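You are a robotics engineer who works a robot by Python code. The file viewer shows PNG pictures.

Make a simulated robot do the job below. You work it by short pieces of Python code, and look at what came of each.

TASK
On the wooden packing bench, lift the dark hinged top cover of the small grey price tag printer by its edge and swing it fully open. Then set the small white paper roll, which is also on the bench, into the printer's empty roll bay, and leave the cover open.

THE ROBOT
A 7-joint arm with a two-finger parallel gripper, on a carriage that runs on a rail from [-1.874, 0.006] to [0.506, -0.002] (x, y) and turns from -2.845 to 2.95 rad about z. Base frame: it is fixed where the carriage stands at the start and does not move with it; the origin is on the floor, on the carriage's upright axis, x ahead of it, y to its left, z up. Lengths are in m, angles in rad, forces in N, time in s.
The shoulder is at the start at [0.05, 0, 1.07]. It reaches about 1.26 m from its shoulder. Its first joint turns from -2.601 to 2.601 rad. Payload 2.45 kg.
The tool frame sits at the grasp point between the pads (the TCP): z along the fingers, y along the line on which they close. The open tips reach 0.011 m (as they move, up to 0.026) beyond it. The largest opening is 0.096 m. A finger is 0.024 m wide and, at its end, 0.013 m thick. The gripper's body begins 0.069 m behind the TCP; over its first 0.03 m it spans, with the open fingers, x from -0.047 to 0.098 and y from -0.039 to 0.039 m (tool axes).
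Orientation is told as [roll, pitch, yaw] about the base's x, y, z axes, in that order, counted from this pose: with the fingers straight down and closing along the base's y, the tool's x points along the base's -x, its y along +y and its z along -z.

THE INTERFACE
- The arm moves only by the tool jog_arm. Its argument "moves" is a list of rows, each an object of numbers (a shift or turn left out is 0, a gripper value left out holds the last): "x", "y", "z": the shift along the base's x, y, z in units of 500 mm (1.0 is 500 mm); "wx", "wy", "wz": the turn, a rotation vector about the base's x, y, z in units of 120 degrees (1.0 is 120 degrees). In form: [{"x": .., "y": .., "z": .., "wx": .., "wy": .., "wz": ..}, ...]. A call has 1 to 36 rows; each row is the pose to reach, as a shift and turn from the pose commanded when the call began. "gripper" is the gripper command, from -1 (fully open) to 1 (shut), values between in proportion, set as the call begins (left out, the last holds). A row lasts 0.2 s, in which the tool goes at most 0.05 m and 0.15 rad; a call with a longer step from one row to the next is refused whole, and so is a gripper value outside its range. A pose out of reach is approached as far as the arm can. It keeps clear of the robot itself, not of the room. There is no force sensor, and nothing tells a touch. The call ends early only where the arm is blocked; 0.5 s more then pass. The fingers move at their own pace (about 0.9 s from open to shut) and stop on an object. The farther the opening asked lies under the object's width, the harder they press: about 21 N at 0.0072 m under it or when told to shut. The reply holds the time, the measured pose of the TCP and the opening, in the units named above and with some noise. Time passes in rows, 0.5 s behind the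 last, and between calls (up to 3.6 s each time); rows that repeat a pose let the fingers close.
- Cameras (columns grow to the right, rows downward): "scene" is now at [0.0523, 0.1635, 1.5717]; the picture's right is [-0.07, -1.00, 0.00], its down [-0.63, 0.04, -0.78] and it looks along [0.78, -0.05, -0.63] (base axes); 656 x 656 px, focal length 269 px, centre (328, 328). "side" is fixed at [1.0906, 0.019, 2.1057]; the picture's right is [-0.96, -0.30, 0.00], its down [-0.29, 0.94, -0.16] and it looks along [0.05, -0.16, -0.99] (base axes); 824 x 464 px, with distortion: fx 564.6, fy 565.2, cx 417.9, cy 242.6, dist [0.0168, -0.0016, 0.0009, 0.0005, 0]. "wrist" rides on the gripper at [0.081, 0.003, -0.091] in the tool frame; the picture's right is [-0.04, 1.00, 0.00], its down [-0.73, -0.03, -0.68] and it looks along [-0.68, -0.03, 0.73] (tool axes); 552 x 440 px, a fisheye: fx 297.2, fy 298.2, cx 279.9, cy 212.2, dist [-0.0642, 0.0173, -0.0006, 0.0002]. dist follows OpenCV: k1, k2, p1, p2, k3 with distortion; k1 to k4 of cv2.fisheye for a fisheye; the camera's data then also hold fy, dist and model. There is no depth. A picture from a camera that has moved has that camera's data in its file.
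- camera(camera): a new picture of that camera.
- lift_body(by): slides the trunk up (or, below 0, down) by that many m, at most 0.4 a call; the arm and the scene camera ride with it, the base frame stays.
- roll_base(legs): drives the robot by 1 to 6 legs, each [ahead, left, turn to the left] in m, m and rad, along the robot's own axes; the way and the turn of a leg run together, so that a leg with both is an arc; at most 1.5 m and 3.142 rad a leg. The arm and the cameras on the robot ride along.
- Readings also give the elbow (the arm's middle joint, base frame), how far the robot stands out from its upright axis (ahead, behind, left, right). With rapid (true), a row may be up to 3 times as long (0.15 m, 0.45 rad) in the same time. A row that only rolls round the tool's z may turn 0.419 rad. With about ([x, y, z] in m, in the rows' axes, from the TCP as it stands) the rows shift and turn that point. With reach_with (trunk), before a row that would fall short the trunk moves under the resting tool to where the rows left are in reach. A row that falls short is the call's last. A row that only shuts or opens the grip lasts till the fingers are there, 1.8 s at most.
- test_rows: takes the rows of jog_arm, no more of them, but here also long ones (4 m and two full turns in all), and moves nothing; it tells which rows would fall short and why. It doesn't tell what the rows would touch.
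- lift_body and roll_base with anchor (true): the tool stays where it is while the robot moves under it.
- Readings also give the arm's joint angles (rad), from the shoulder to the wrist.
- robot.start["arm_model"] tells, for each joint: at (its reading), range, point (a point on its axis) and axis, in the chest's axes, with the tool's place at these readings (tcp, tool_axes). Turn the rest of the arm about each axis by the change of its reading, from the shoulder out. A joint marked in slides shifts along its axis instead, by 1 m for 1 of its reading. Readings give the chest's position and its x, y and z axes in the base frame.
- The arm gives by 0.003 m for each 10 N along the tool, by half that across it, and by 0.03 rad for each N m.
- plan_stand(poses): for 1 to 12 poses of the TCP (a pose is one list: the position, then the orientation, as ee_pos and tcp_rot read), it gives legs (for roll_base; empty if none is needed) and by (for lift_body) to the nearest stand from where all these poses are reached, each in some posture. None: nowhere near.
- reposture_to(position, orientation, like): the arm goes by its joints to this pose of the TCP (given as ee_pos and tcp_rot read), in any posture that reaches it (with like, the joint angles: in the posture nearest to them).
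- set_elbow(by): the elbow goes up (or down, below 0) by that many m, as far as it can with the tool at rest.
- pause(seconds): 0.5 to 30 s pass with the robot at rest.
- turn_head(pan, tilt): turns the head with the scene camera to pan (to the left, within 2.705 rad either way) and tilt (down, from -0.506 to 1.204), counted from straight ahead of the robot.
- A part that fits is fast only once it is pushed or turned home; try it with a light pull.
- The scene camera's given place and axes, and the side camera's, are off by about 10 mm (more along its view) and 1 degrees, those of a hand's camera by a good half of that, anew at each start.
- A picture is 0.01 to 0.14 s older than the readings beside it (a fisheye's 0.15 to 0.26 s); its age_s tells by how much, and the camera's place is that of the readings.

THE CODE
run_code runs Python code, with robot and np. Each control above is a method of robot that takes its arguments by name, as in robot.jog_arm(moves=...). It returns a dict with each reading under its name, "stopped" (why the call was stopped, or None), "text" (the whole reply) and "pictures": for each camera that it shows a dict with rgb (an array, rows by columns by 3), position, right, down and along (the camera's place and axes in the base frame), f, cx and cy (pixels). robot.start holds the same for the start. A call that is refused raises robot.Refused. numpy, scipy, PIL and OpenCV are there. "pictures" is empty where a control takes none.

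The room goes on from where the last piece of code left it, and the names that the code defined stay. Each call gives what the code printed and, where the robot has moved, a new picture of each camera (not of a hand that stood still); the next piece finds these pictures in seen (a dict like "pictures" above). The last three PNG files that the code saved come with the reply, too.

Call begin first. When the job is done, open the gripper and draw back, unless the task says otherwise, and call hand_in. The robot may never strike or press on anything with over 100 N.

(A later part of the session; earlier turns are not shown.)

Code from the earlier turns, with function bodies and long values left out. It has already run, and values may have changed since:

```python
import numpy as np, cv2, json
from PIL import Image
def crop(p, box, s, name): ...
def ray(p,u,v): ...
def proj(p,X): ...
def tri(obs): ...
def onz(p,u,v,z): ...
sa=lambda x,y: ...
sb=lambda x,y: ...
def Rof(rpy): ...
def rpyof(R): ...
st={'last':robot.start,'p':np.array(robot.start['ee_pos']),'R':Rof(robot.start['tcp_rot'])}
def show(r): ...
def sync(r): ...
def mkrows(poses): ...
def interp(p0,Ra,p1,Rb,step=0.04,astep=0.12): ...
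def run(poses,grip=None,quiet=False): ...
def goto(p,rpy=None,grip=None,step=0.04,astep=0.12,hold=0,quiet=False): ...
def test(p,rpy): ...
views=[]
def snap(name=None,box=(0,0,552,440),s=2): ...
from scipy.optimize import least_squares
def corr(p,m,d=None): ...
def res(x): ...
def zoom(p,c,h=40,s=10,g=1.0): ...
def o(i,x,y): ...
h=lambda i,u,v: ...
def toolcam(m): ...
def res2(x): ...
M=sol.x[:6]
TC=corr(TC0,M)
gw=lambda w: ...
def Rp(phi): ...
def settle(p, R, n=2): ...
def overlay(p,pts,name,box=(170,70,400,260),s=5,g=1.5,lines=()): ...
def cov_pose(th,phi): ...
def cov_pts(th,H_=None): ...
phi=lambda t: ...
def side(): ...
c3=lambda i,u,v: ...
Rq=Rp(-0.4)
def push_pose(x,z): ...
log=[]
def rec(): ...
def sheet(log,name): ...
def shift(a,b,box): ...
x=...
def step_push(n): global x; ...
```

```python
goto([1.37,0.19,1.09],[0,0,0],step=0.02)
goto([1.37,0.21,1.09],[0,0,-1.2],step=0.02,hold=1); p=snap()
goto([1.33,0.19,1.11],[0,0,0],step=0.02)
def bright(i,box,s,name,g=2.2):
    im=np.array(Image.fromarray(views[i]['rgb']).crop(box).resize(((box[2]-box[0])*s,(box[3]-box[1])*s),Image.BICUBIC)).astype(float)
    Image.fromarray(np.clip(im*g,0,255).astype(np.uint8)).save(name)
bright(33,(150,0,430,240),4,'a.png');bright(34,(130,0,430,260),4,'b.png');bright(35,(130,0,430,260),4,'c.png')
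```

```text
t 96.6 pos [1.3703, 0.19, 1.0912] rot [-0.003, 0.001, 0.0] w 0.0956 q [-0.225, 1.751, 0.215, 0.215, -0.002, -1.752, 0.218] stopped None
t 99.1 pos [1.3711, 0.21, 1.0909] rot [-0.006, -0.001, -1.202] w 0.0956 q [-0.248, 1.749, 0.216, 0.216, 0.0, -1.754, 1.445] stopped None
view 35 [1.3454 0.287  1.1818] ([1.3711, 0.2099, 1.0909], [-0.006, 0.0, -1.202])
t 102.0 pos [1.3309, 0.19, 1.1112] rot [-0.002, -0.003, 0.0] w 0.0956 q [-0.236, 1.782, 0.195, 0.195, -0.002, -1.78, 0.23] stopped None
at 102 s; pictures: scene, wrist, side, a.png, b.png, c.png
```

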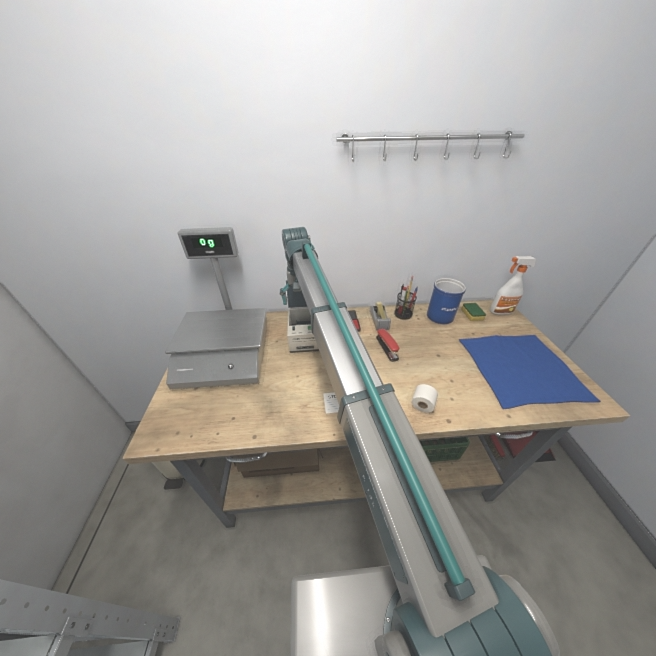

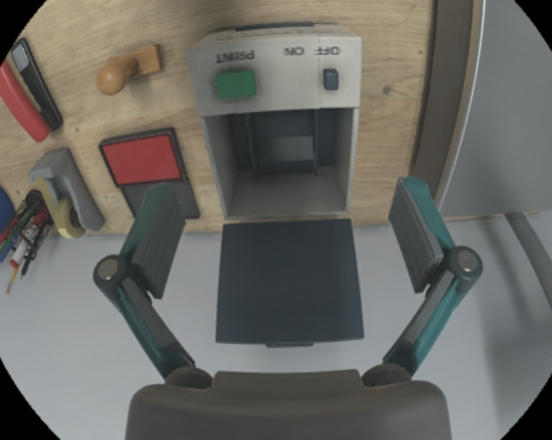

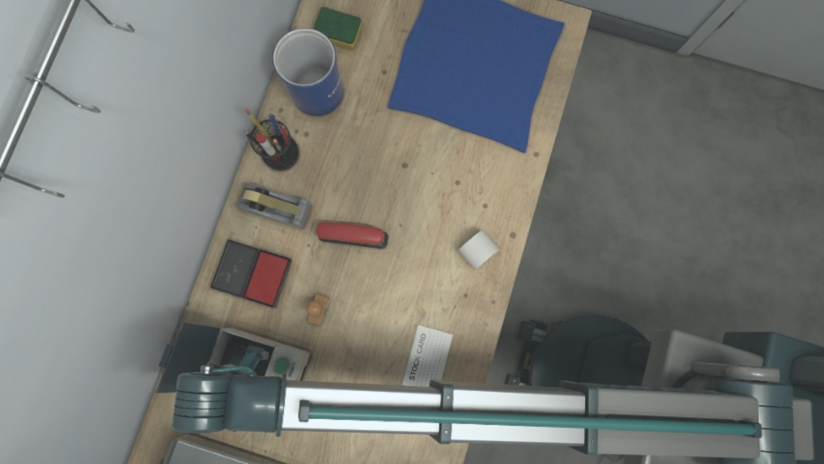

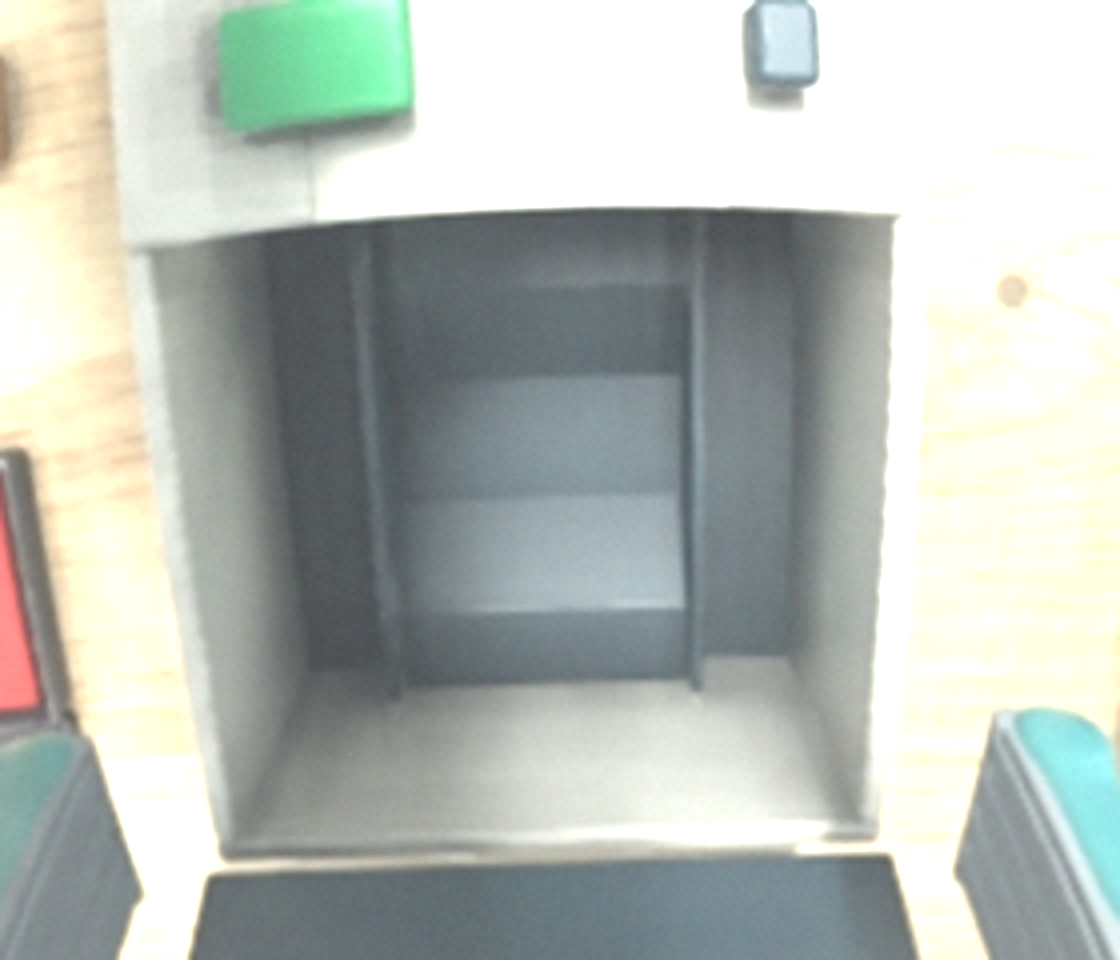

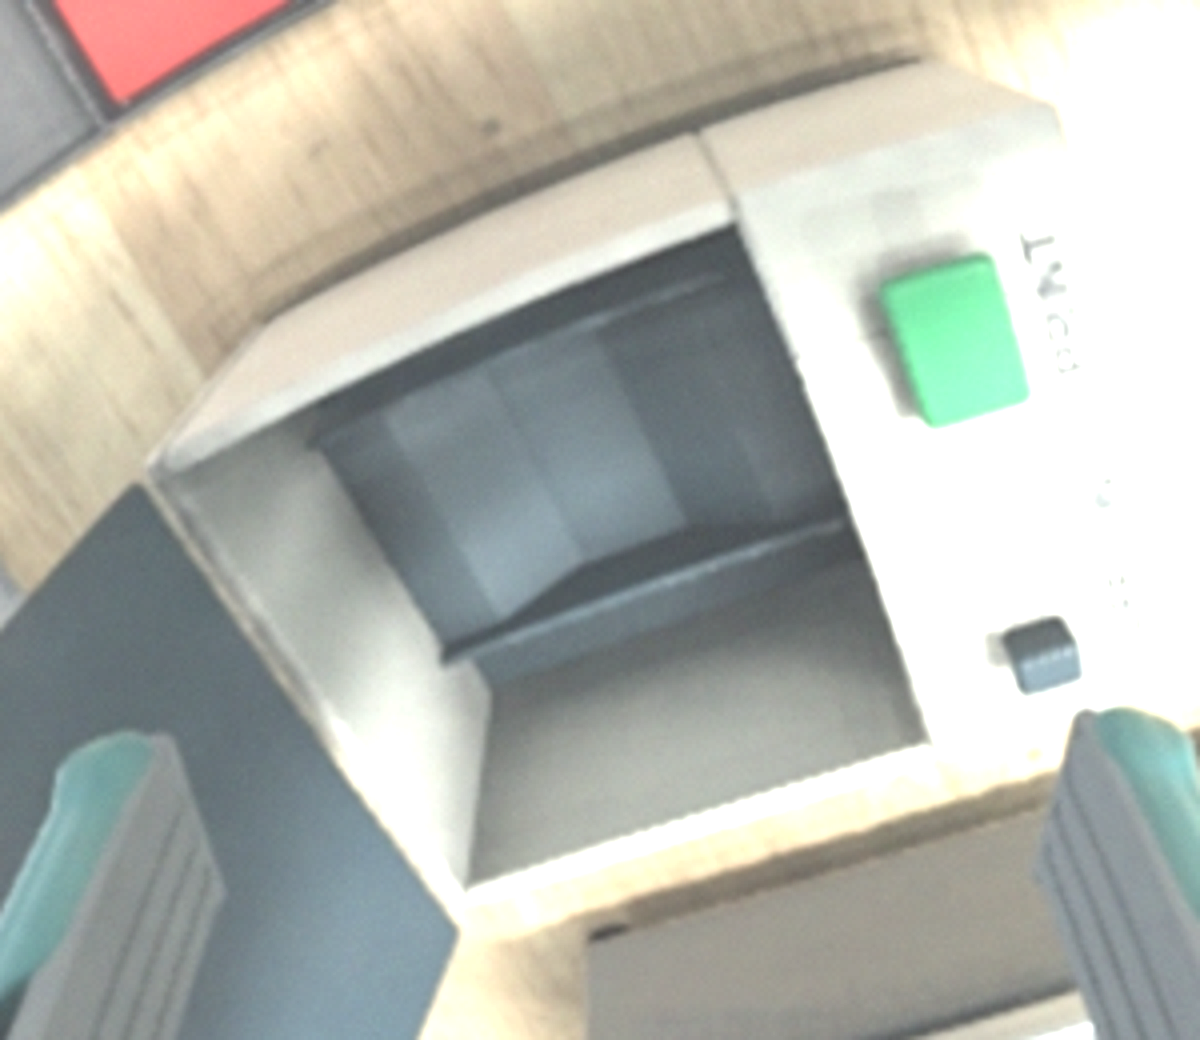

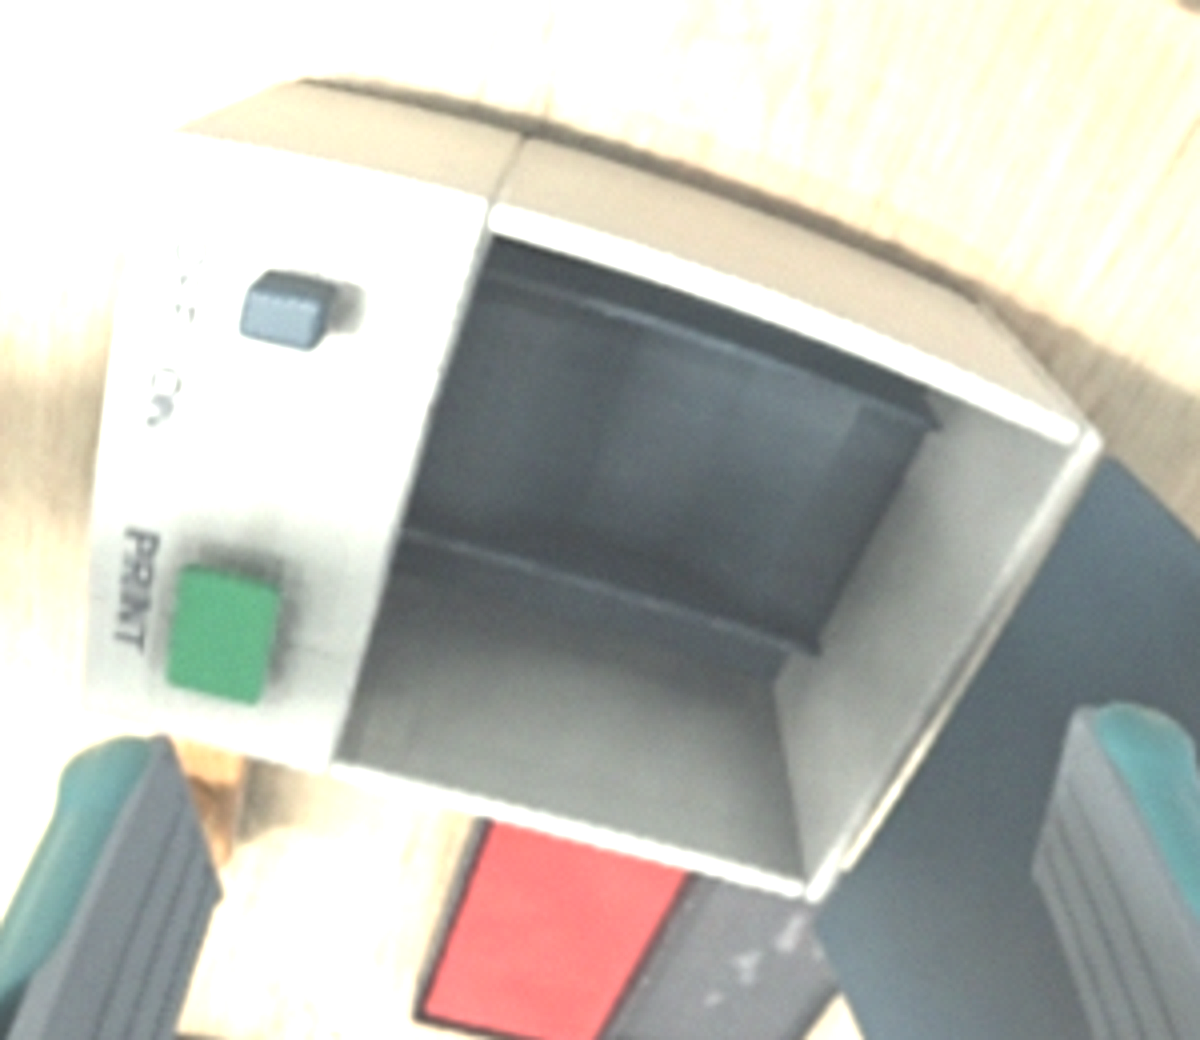

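```python
ox={32:150,33:150,34:130,35:130}
q=lambda i,u,v:(corr(views[i],M),ox[i]+u/4-.5,v/4-.5)
B={'guideL back top':[q(32,691,686),q(33,697,691),q(34,443,662),q(35,940,427)],
'guideR back top':[q(32,416,692),q(33,395,701),q(34,311,442),q(35,818,654)],
'floor back L':[q(32,776,642),q(33,790,656),q(34,490,688)],
'floor back R':[q(32,330,654),q(33,307,670),q(35,776,680)],
'rim front R in':[q(32,180,378),q(33,153,250),q(34,736,225),q(35,336,760)],
'rim front L in':[q(32,893,350),q(33,895,216),q(34,928,742),q(35,493,235)],
'rim back R in':[q(32,281,858),q(33,238,840),q(34,172,476),q(35,806,880)],
'rim back L in':[q(32,834,846),q(33,866,824),q(34,468,885),q(35,1072,447)],
'cradle back top L':[q(32,680,610),q(33,685,608),q(34,505,618)],
'cradle bottom back L':[q(32,676,500),q(33,681,492),q(34,585,562)],
'cradle bottom front L':[q(33,682,373),q(34,688,524)],
'cradle front top L':[q(33,686,285),q(34,775,520)],
}
for k,v in B.items():
    a,e=tri(v);print(k,a,np.round(e,4))
goto([1.20,0.10,1.12],[0,0,0])
goto([1.02,-0.19,1.06],[0,0,0],hold=1); snap('a.png')
print(st['last']['text'])
```

```text
guideL back top [1.4451 0.2184 0.9303] [0.0014 0.0004 0.0019 0.0011]
guideR back top [1.4443 0.1501 0.9301] [0.0011 0.0002 0.0023 0.0012]
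floor back L [1.4448 0.2427 0.9112] [0.0015 0.0014 0.0015]
floor back R [1.4464 0.1253 0.9078] [0.001  0.0016 0.0008]
rim front R in [1.3363 0.1276 0.991 ] [0.0011 0.0011 0.0015 0.0017]
rim front L in [1.3369 0.2422 0.9907] [0.001  0.0018 0.0017 0.0024]
rim back R in [1.4447 0.1264 0.9889] [0.0007 0.0003 0.0006 0.0007]
rim back L in [1.445  0.2428 0.9896] [0.0011 0.0012 0.0028 0.0012]
cradle back top L [1.4252 0.2152 0.9274] [0.001  0.001  0.0015]
cradle bottom back L [1.4029 0.2157 0.9129] [0.0012 0.0013 0.0008]
cradle bottom front L [1.3752 0.2183 0.9067] [0.0002 0.0002]
cradle front top L [1.3531 0.2178 0.9217] [0.0003 0.0003]
t 103.2 pos [1.1991, 0.1002, 1.1197] rot [-0.002, -0.004, 0.0] w 0.0956 q [-0.152, 1.838, 0.126, 0.126, 0.0, -1.833, 0.148] stopped None
t 105.4 pos [1.0207, -0.1906, 1.062] rot [0.0, -0.003, 0.0] w 0.0956 q [0.358, 1.808, 0.045, 0.045, 0.003, -1.806, -0.36] stopped None
view 36 [ 0.9384 -0.1869  1.1525] ([1.0207, -0.1906, 1.0619], [-0.002, -0.002, -0.001])
time: 105.4
ee_pos: [1.0207, -0.1906, 1.062]
tcp_rot: [0.0, -0.003, 0.0]
gripper_width: 0.0956
joint angles: [0.358, 1.808, 0.045, 0.045, 0.003, -1.806, -0.36]
elbow: [0.9301, -0.1559, 1.2551]
joints allow a turn about the tool's z of: [3.316, -2.618]
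trunk travel left (down, up): [-0.654, 0.056]
robot x, y, heading: [0.4671, -0.0036, -0.005]
stands out: [0.598, 2.553, 0.3, 0.257]
chest position: [0.4685, -0.0019, 1.1487]
chest axes: [[1.0, -0.0032, 0.0], [0.0032, 1.0, 0.0], [0.0, 0.0, 1.0]]
head pan, tilt: [-0.066, 0.679]
at 106 s; pictures: scene, wrist, side, a.png
```

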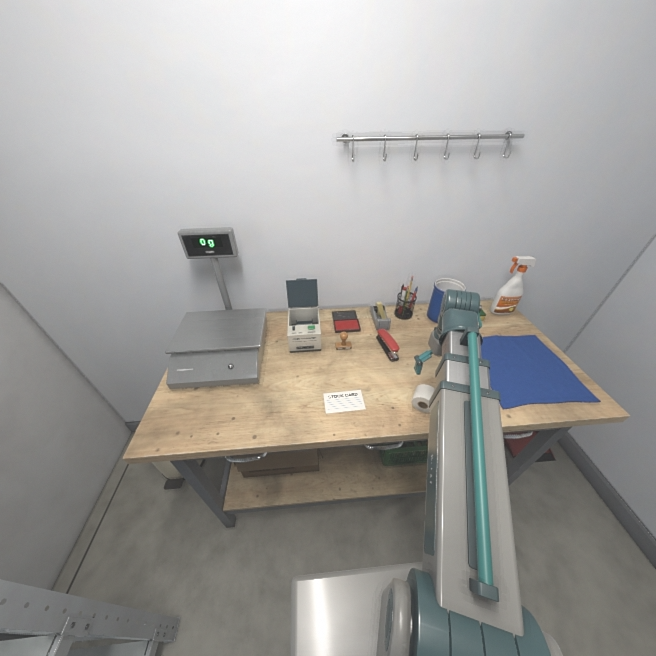

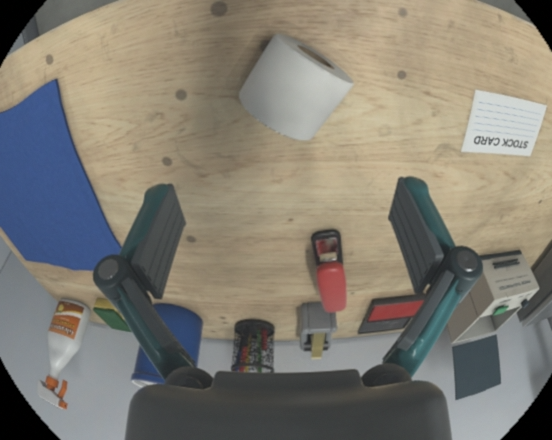

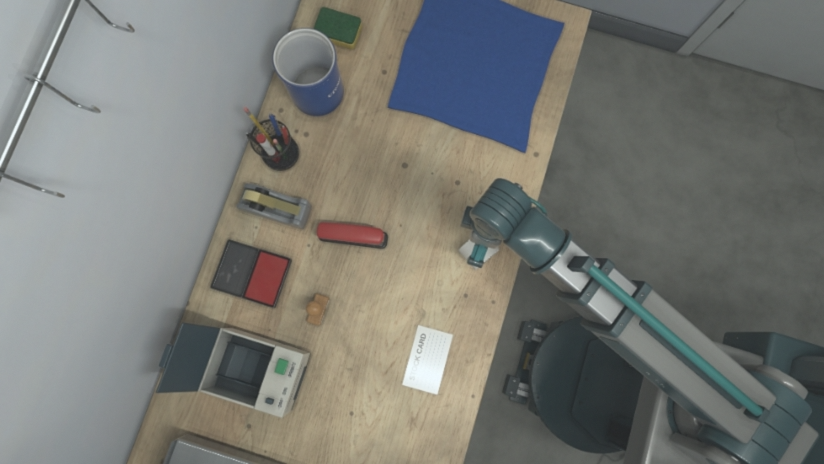

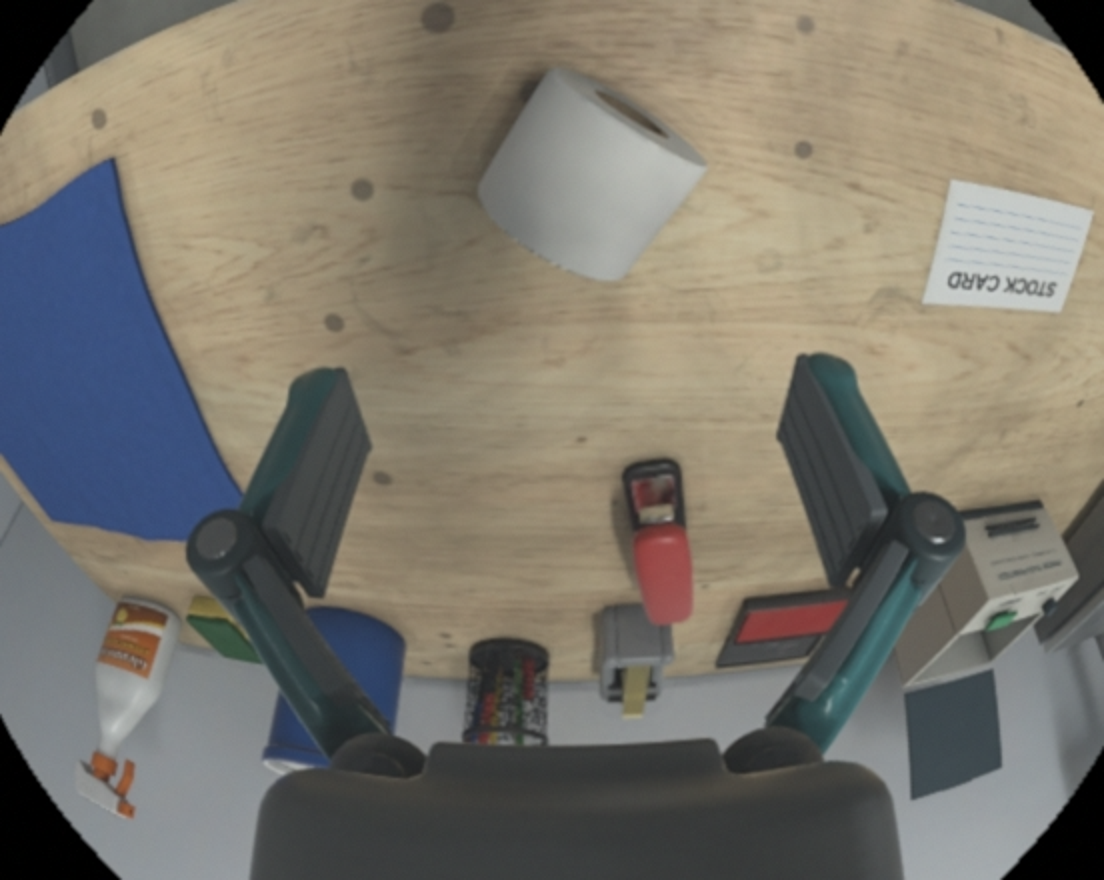

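```python
goto([1.00,-0.19,1.03],[0,0,-0.55],hold=1); snap('a.png',box=(180,0,400,220),s=4)
goto([1.005,-0.20,1.02],[0,0,1.02],hold=1); snap('b.png',box=(180,0,400,220),s=4)
crop(views[36],(180,0,400,220),4,'c.png')
```

```text
t 107.3 pos [1.0009, -0.1903, 1.0306] rot [-0.001, -0.002, -0.556] w 0.0956 q [0.368, 1.759, 0.033, 0.033, -0.002, -1.759, 0.18] stopped None
view 37 [ 0.934  -0.1442  1.1227] ([1.001, -0.1903, 1.0306], [-0.001, -0.001, -0.554])
t 111.2 pos [1.0062, -0.1983, 1.0204] rot [0.001, -0.002, 1.016] w 0.0956 q [0.384, 1.738, 0.037, 0.037, 0.002, -1.738, -1.401] stopped None
view 38 [ 0.9601 -0.2672  1.1129] ([1.0062, -0.1983, 1.0204], [0.001, -0.002, 1.015])
at 112 s; pictures: scene, wrist, side, a.png, b.png, c.png
```

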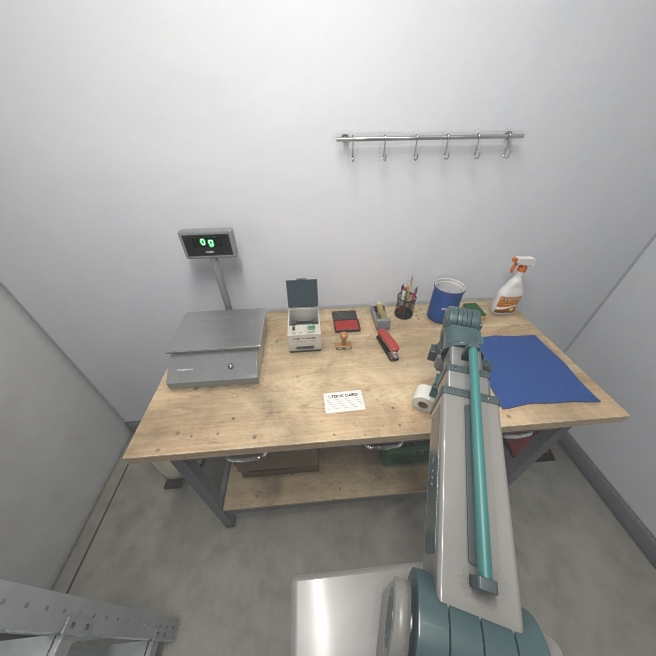

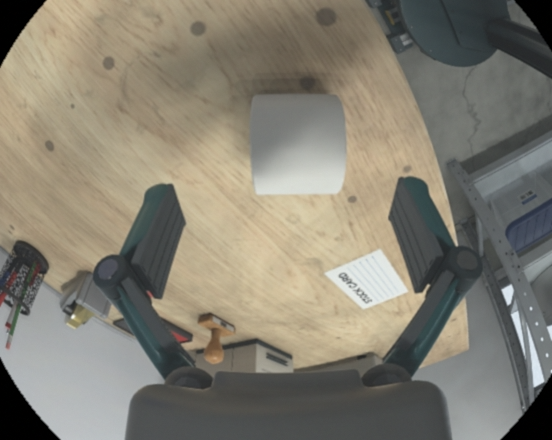

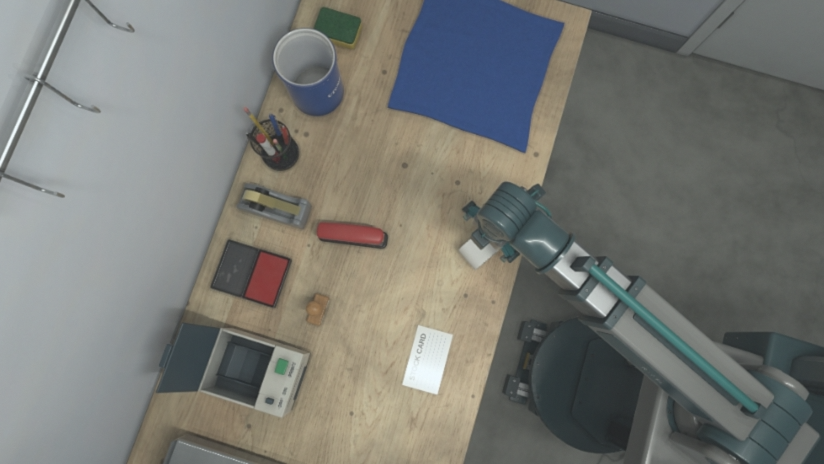

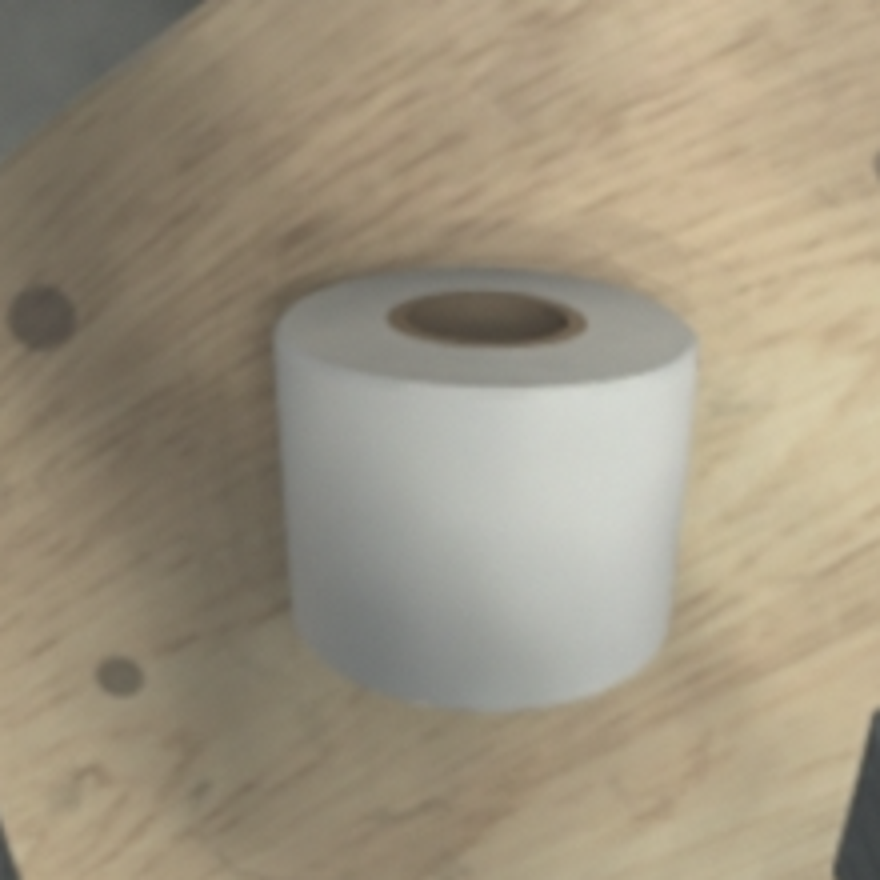

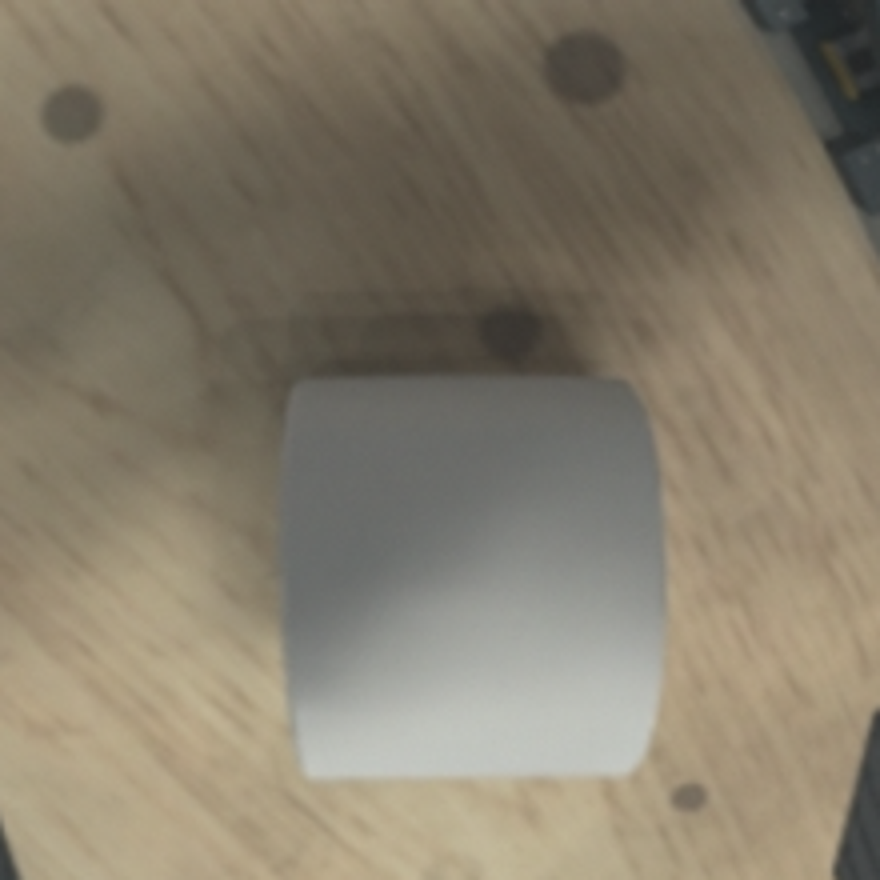

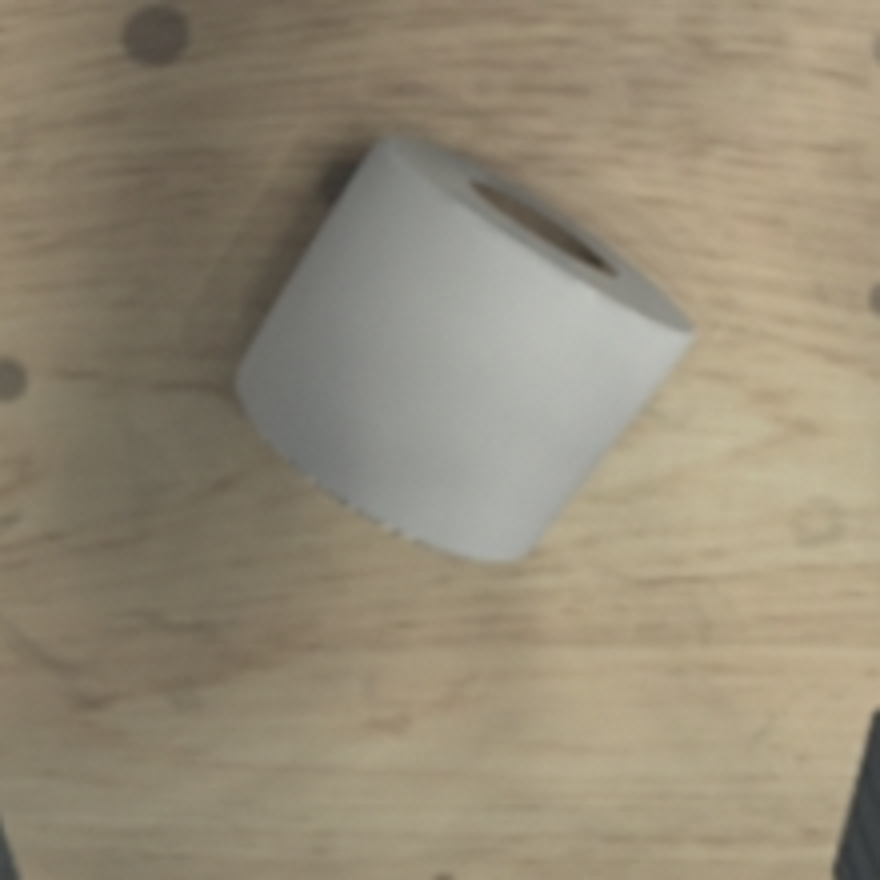

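```python
sil={37:[(276,335),(283,470),(293,610),(340,668),(410,700),(490,712),(570,699),(640,665),(669,620),(685,480),(697,340),(640,292),(490,267),(340,282)],
38:[(300,380),(460,376),(625,380),(652,430),(665,560),(660,690),(632,777),(470,778),(310,778),(290,690),(280,560),(284,440)],
36:[(385,138),(310,258),(236,380),(275,450),(350,507),(440,550),(515,560),(610,440),(694,332),(620,262),(540,203),(450,155)]}
from scipy.spatial import ConvexHull
def cylpts(c,yaw,r,L,n=90):
    a=np.array([np.cos(yaw),np.sin(yaw),0]);b=np.array([-np.sin(yaw),np.cos(yaw),0]);t=np.linspace(0,2*np.pi,n,endpoint=False)
    ring=r*(np.outer(np.cos(t),b)+np.outer(np.sin(t),[0,0,1]))
    mid=[c+ring+a*s*L/2 for s in np.linspace(-1,1,7)]
    return np.vstack(mid)
def sres(x):
    out=[]
    for i,pts in sil.items():
        uv=proj(corr(views[i],M),cylpts(x[:3],x[3],x[4],x[5]));E=ConvexHull(uv).equations
        P_=np.array(pts)/4-.5+[180,0]
        out+=list((P_@E[:,:2].T+E[:,2]).max(1))
    out.append((x[2]-x[4]-0.900)/0.0005)
    return np.array(out)
s=least_squares(sres,[1.01,-0.18,0.93,-0.55,0.03,0.057],x_scale=[.001,.001,.001,.01,.001,.001],diff_step=1e-4)
print(s.x,np.sqrt(np.mean(s.fun**2)))
RC=s.x[:3];RY=s.x[3];RR=s.x[4];RL=s.x[5]
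```

```text
[ 1.0083 -0.1807  0.9334 -0.58    0.0339  0.0547] 0.6858338178465905
at 112 s; pictures: none, as the robot has not moved
```

```python
Rr=Rof([0,0,RY+np.pi/2])
goto([RC[0],RC[1],1.00],Rr,grip=gw(0.082),step=0.015,hold=2)
goto([RC[0],RC[1],0.9495],Rr,step=0.01,hold=1); snap('a.png')
```

```text
t 112.5 pos [1.0092, -0.1806, 1.0014] rot [0.0, 0.003, 0.99] w 0.0816 q [0.347, 1.702, 0.033, 0.033, 0.0, -1.703, -1.34] stopped None
t 114.2 pos [1.0103, -0.1811, 0.9507] rot [0.0, 0.001, 0.99] w 0.0816 q [0.347, 1.606, 0.031, 0.031, 0.0, -1.607, -1.34] stopped None
view 39 [ 0.9621 -0.2481  1.0424] ([1.0103, -0.1811, 0.9505], [0.0, 0.001, 0.99])
at 115 s; pictures: scene, wrist, side, a.png
```

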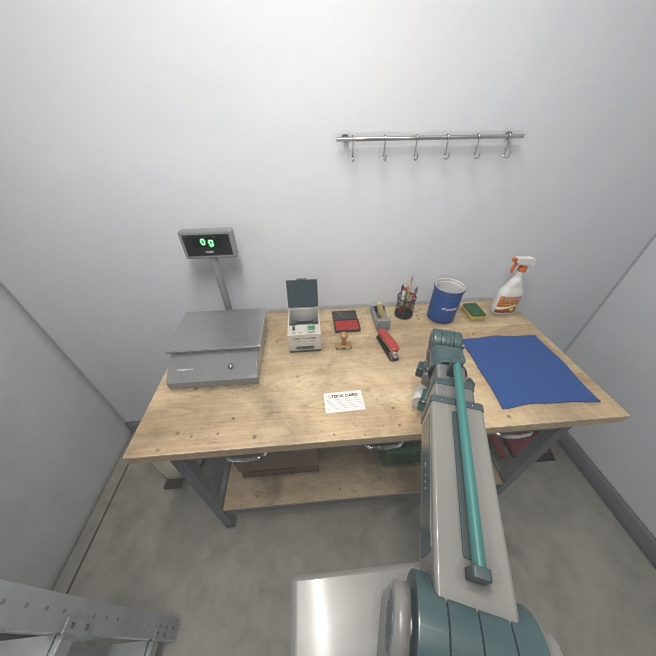

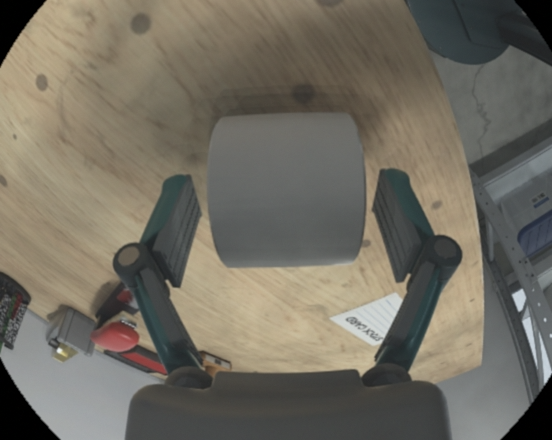

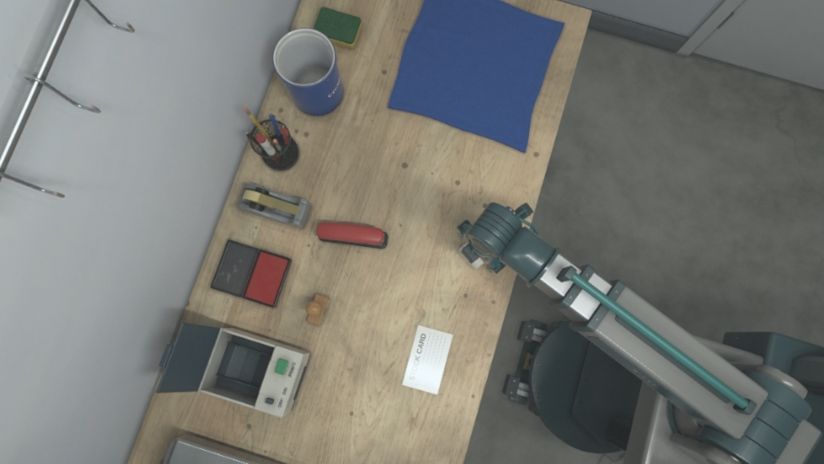

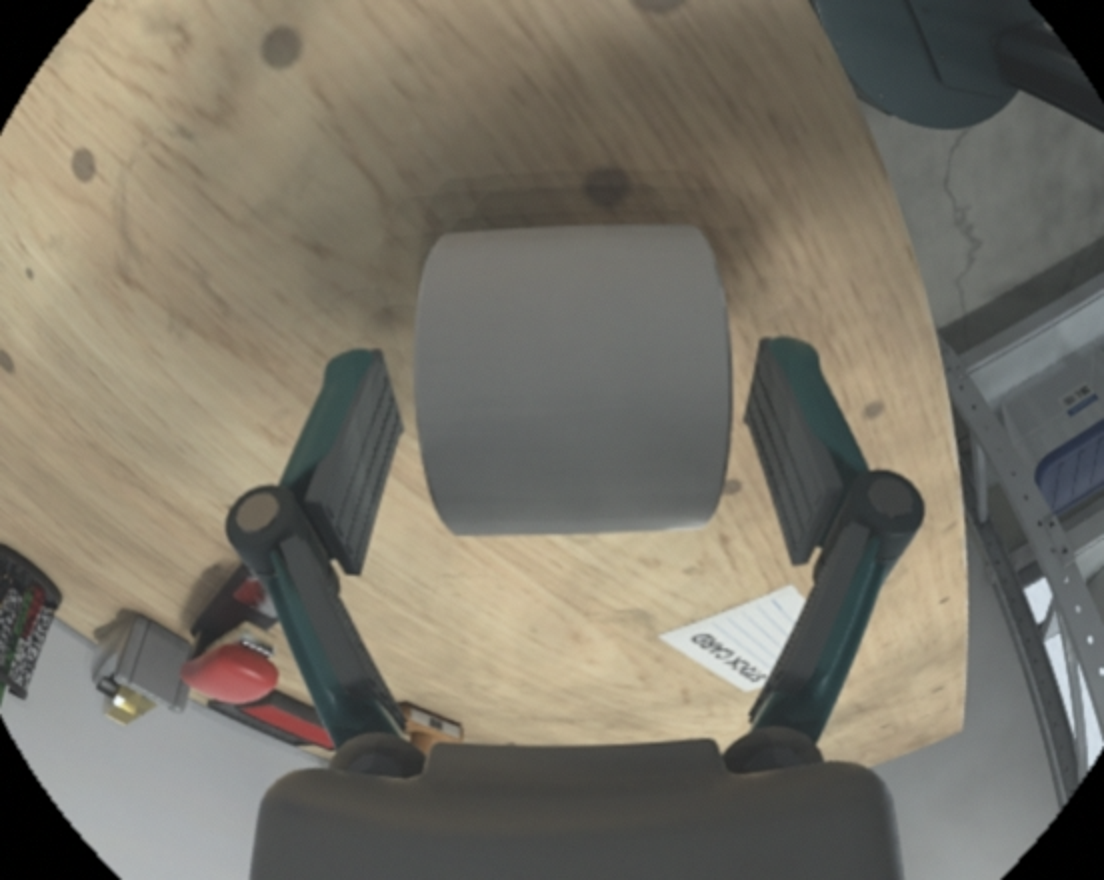

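```python
r=run([(st['p'],st['R'])]*4,grip=gw(0.062))
r=run([(st['p'],st['R'])]*5,grip=gw(0.046)); pg_=snap()
Rt=Rof(r['tcp_rot']); print('roll in tool',Rt.T@(RC-r['ee_pos'])); zg=r['ee_pos'][2]
goto(st['p']+[0,0,0.03],step=0.008)
goto(st['p']+[0,0,0.10],step=0.025,hold=1); p=snap('a.png')
# knuckle extent
for u,v in [(0,0)]: pass
```

```text
t 116.1 pos [1.0103, -0.1811, 0.9505] rot [0.0, 0.001, 0.99] w 0.0617 q [0.347, 1.606, 0.031, 0.031, 0.0, -1.607, -1.34] stopped None
t 117.7 pos [1.0103, -0.1811, 0.9505] rot [0.0, 0.001, 0.99] w 0.0553 q [0.347, 1.606, 0.031, 0.031, 0.0, -1.607, -1.34] stopped None
view 40 [ 0.9622 -0.2481  1.0425] ([1.0103, -0.1811, 0.9505], [0.0, 0.001, 0.99])
roll in tool [0.0008 0.0019 0.0171]
t 119.6 pos [1.0091, -0.1814, 0.9811] rot [0.0, 0.001, 0.99] w 0.0553 q [0.349, 1.663, 0.031, 0.031, 0.0, -1.665, -1.34] stopped None
t 121.0 pos [1.0081, -0.1806, 1.081] rot [0.0, 0.001, 0.99] w 0.0553 q [0.347, 1.848, 0.042, 0.042, 0.0, -1.848, -1.34] stopped None
view 41 [ 0.9626 -0.2468  1.1728] ([1.0082, -0.1806, 1.0807], [0.0, 0.001, 0.99])
at 121 s; pictures: scene, wrist, side, a.png
```

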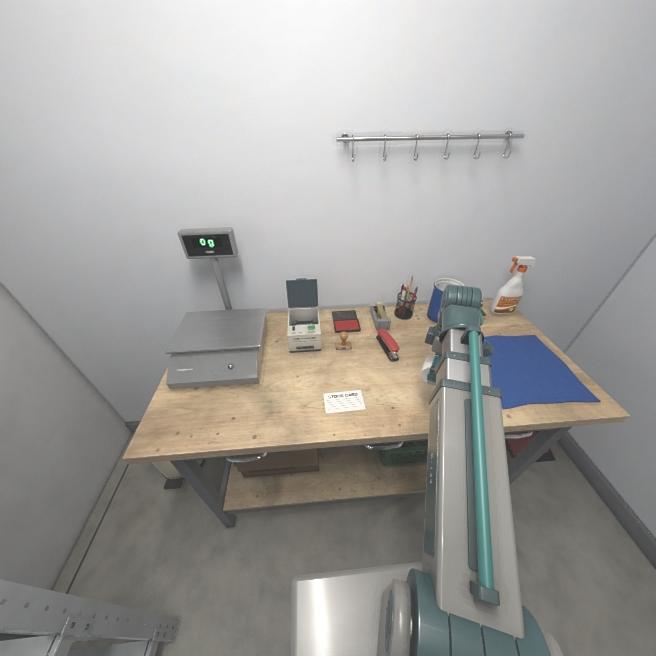

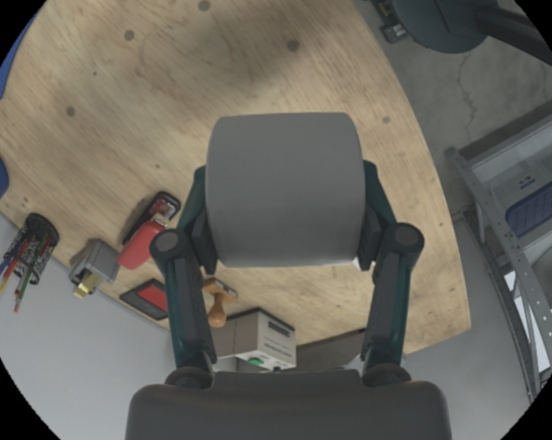

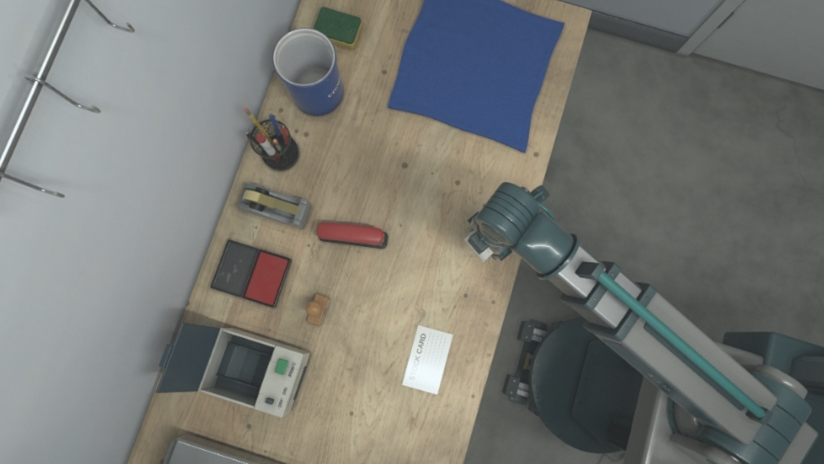

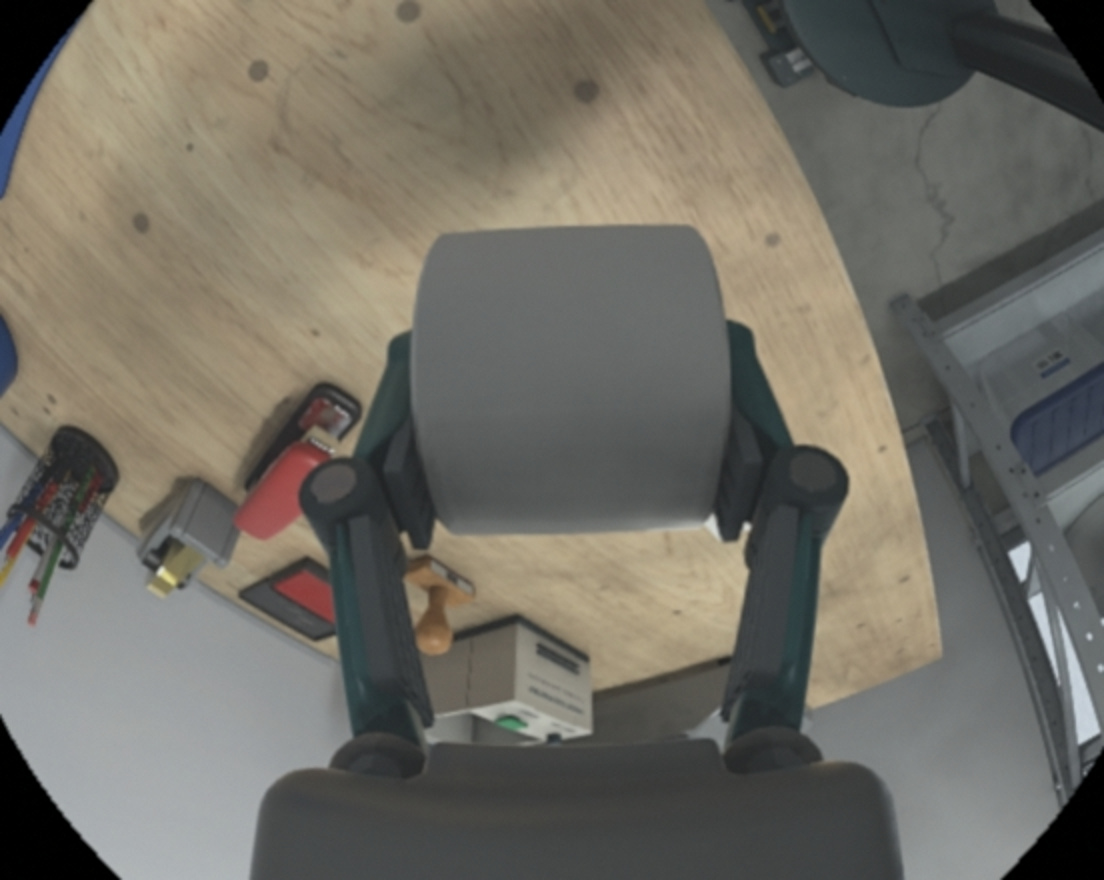

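```python
for u,v in [(299,500),(849,483),(335,481),(815,470)]:
    a,d=ray(TC,u/2-.5,v/2-.5);print([a+d*(xx-a[0])/d[0] for xx in (0.013,0.008)])
goto([1.20,0.12,1.10],Rp(0),step=0.03)
goto([1.3905,0.1845,1.09],Rp(0),step=0.025,hold=1)
goto([1.3905,0.1845,1.055],Rp(0),step=0.012,hold=1)
bay=[[1.3365,0.1275,0.991],[1.3372,0.2425,0.991],[1.4445,0.1265,0.990],[1.445,0.2425,0.990]]
p=snap(); overlay(p,bay,'a.png',box=(70,0,500,330),s=3,g=1.2)
```

```text
[array([ 0.013 , -0.047 , -0.0289]), array([ 0.008 , -0.0504, -0.0248])]
[array([ 0.013 ,  0.0469, -0.0285]), array([ 0.008 ,  0.0501, -0.0243])]
[array([ 0.013 , -0.0411, -0.0245]), array([ 0.008 , -0.0441, -0.02  ])]
[array([ 0.013 ,  0.0413, -0.0251]), array([ 0.008 ,  0.0441, -0.0207])]
t 124.4 pos [1.201, 0.121, 1.1013] rot [-0.005, 0.002, -0.01] w 0.0553 q [-0.182, 1.81, 0.127, 0.127, -0.003, -1.815, 0.185] stopped None
t 126.8 pos [1.3915, 0.1846, 1.0908] rot [-0.005, 0.002, -0.008] w 0.0553 q [-0.215, 1.745, 0.223, 0.223, -0.003, -1.751, 0.216] stopped None
t 127.9 pos [1.3912, 0.1835, 1.056] rot [-0.005, 0.002, -0.008] w 0.0553 q [-0.215, 1.709, 0.22, 0.22, -0.003, -1.714, 0.216] stopped None
view 42 [1.3106 0.1872 1.1478] ([1.3912, 0.1835, 1.0561], [-0.005, 0.002, -0.008])
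at 128 s; pictures: scene, wrist, side, a.png
```

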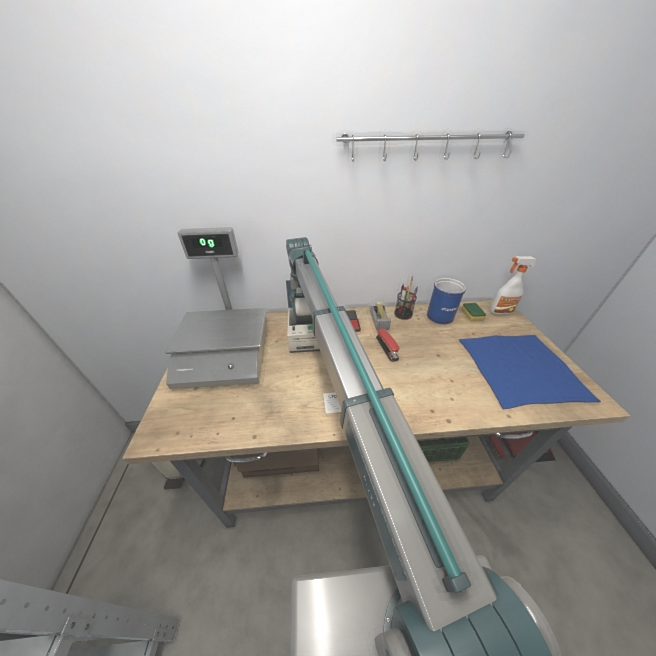

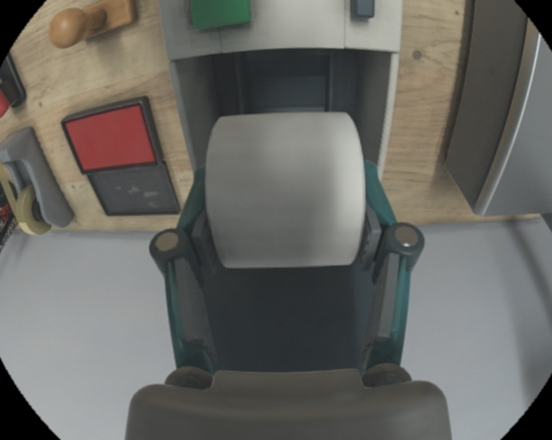

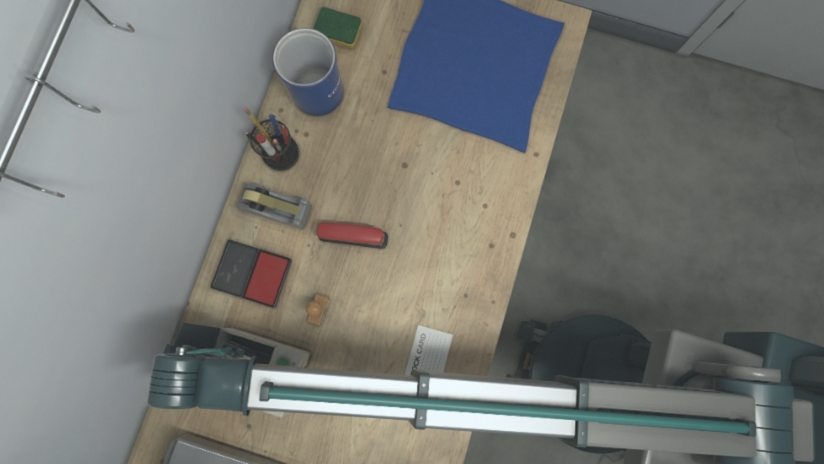

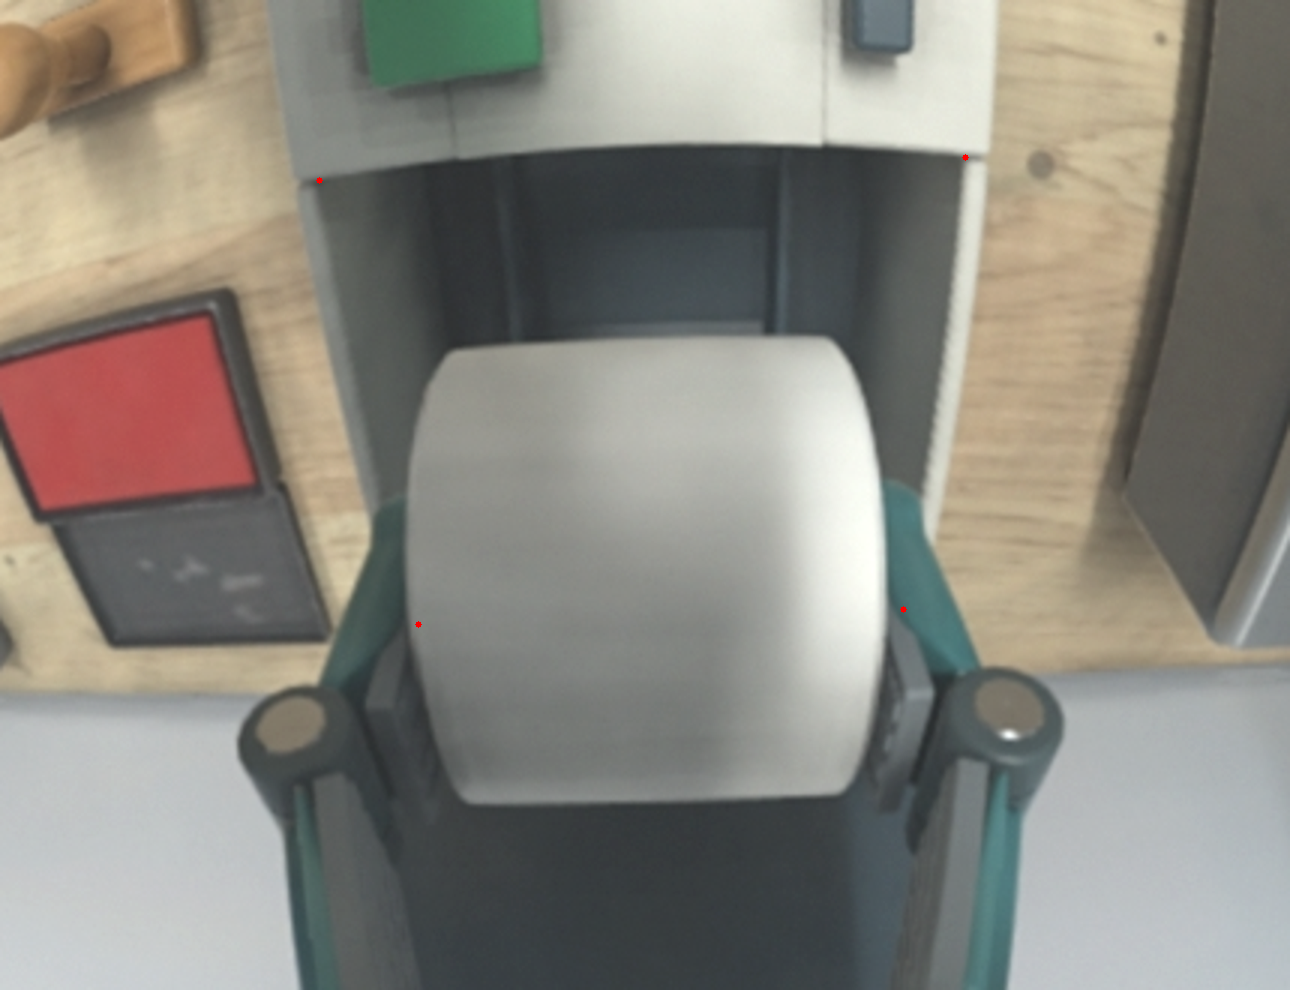

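```python
s0=side()
goto([1.3905,0.1848,0.99],Rp(0),step=0.01,hold=1)
p=snap(); overlay(p,bay+[[1.39,0.150,0.93],[1.39,0.2184,0.93],[1.375,0.150,0.93],[1.375,0.2184,0.93]],'a.png',box=(70,0,500,330),s=3,g=1.4)
print(shift(s0['rgb'],side()['rgb'],(285,340,316,358)))
```

```text
t 130.2 pos [1.3897, 0.1851, 0.992] rot [-0.005, 0.002, -0.008] w 0.0553 q [-0.215, 1.637, 0.216, 0.216, -0.003, -1.642, 0.218] stopped None
view 43 [1.3103 0.1886 1.0823] ([1.3896, 0.1851, 0.9919], [-0.005, 0.002, -0.008])
[0.   0.03 0.97]
at 131 s; pictures: scene, wrist, side, a.png
```

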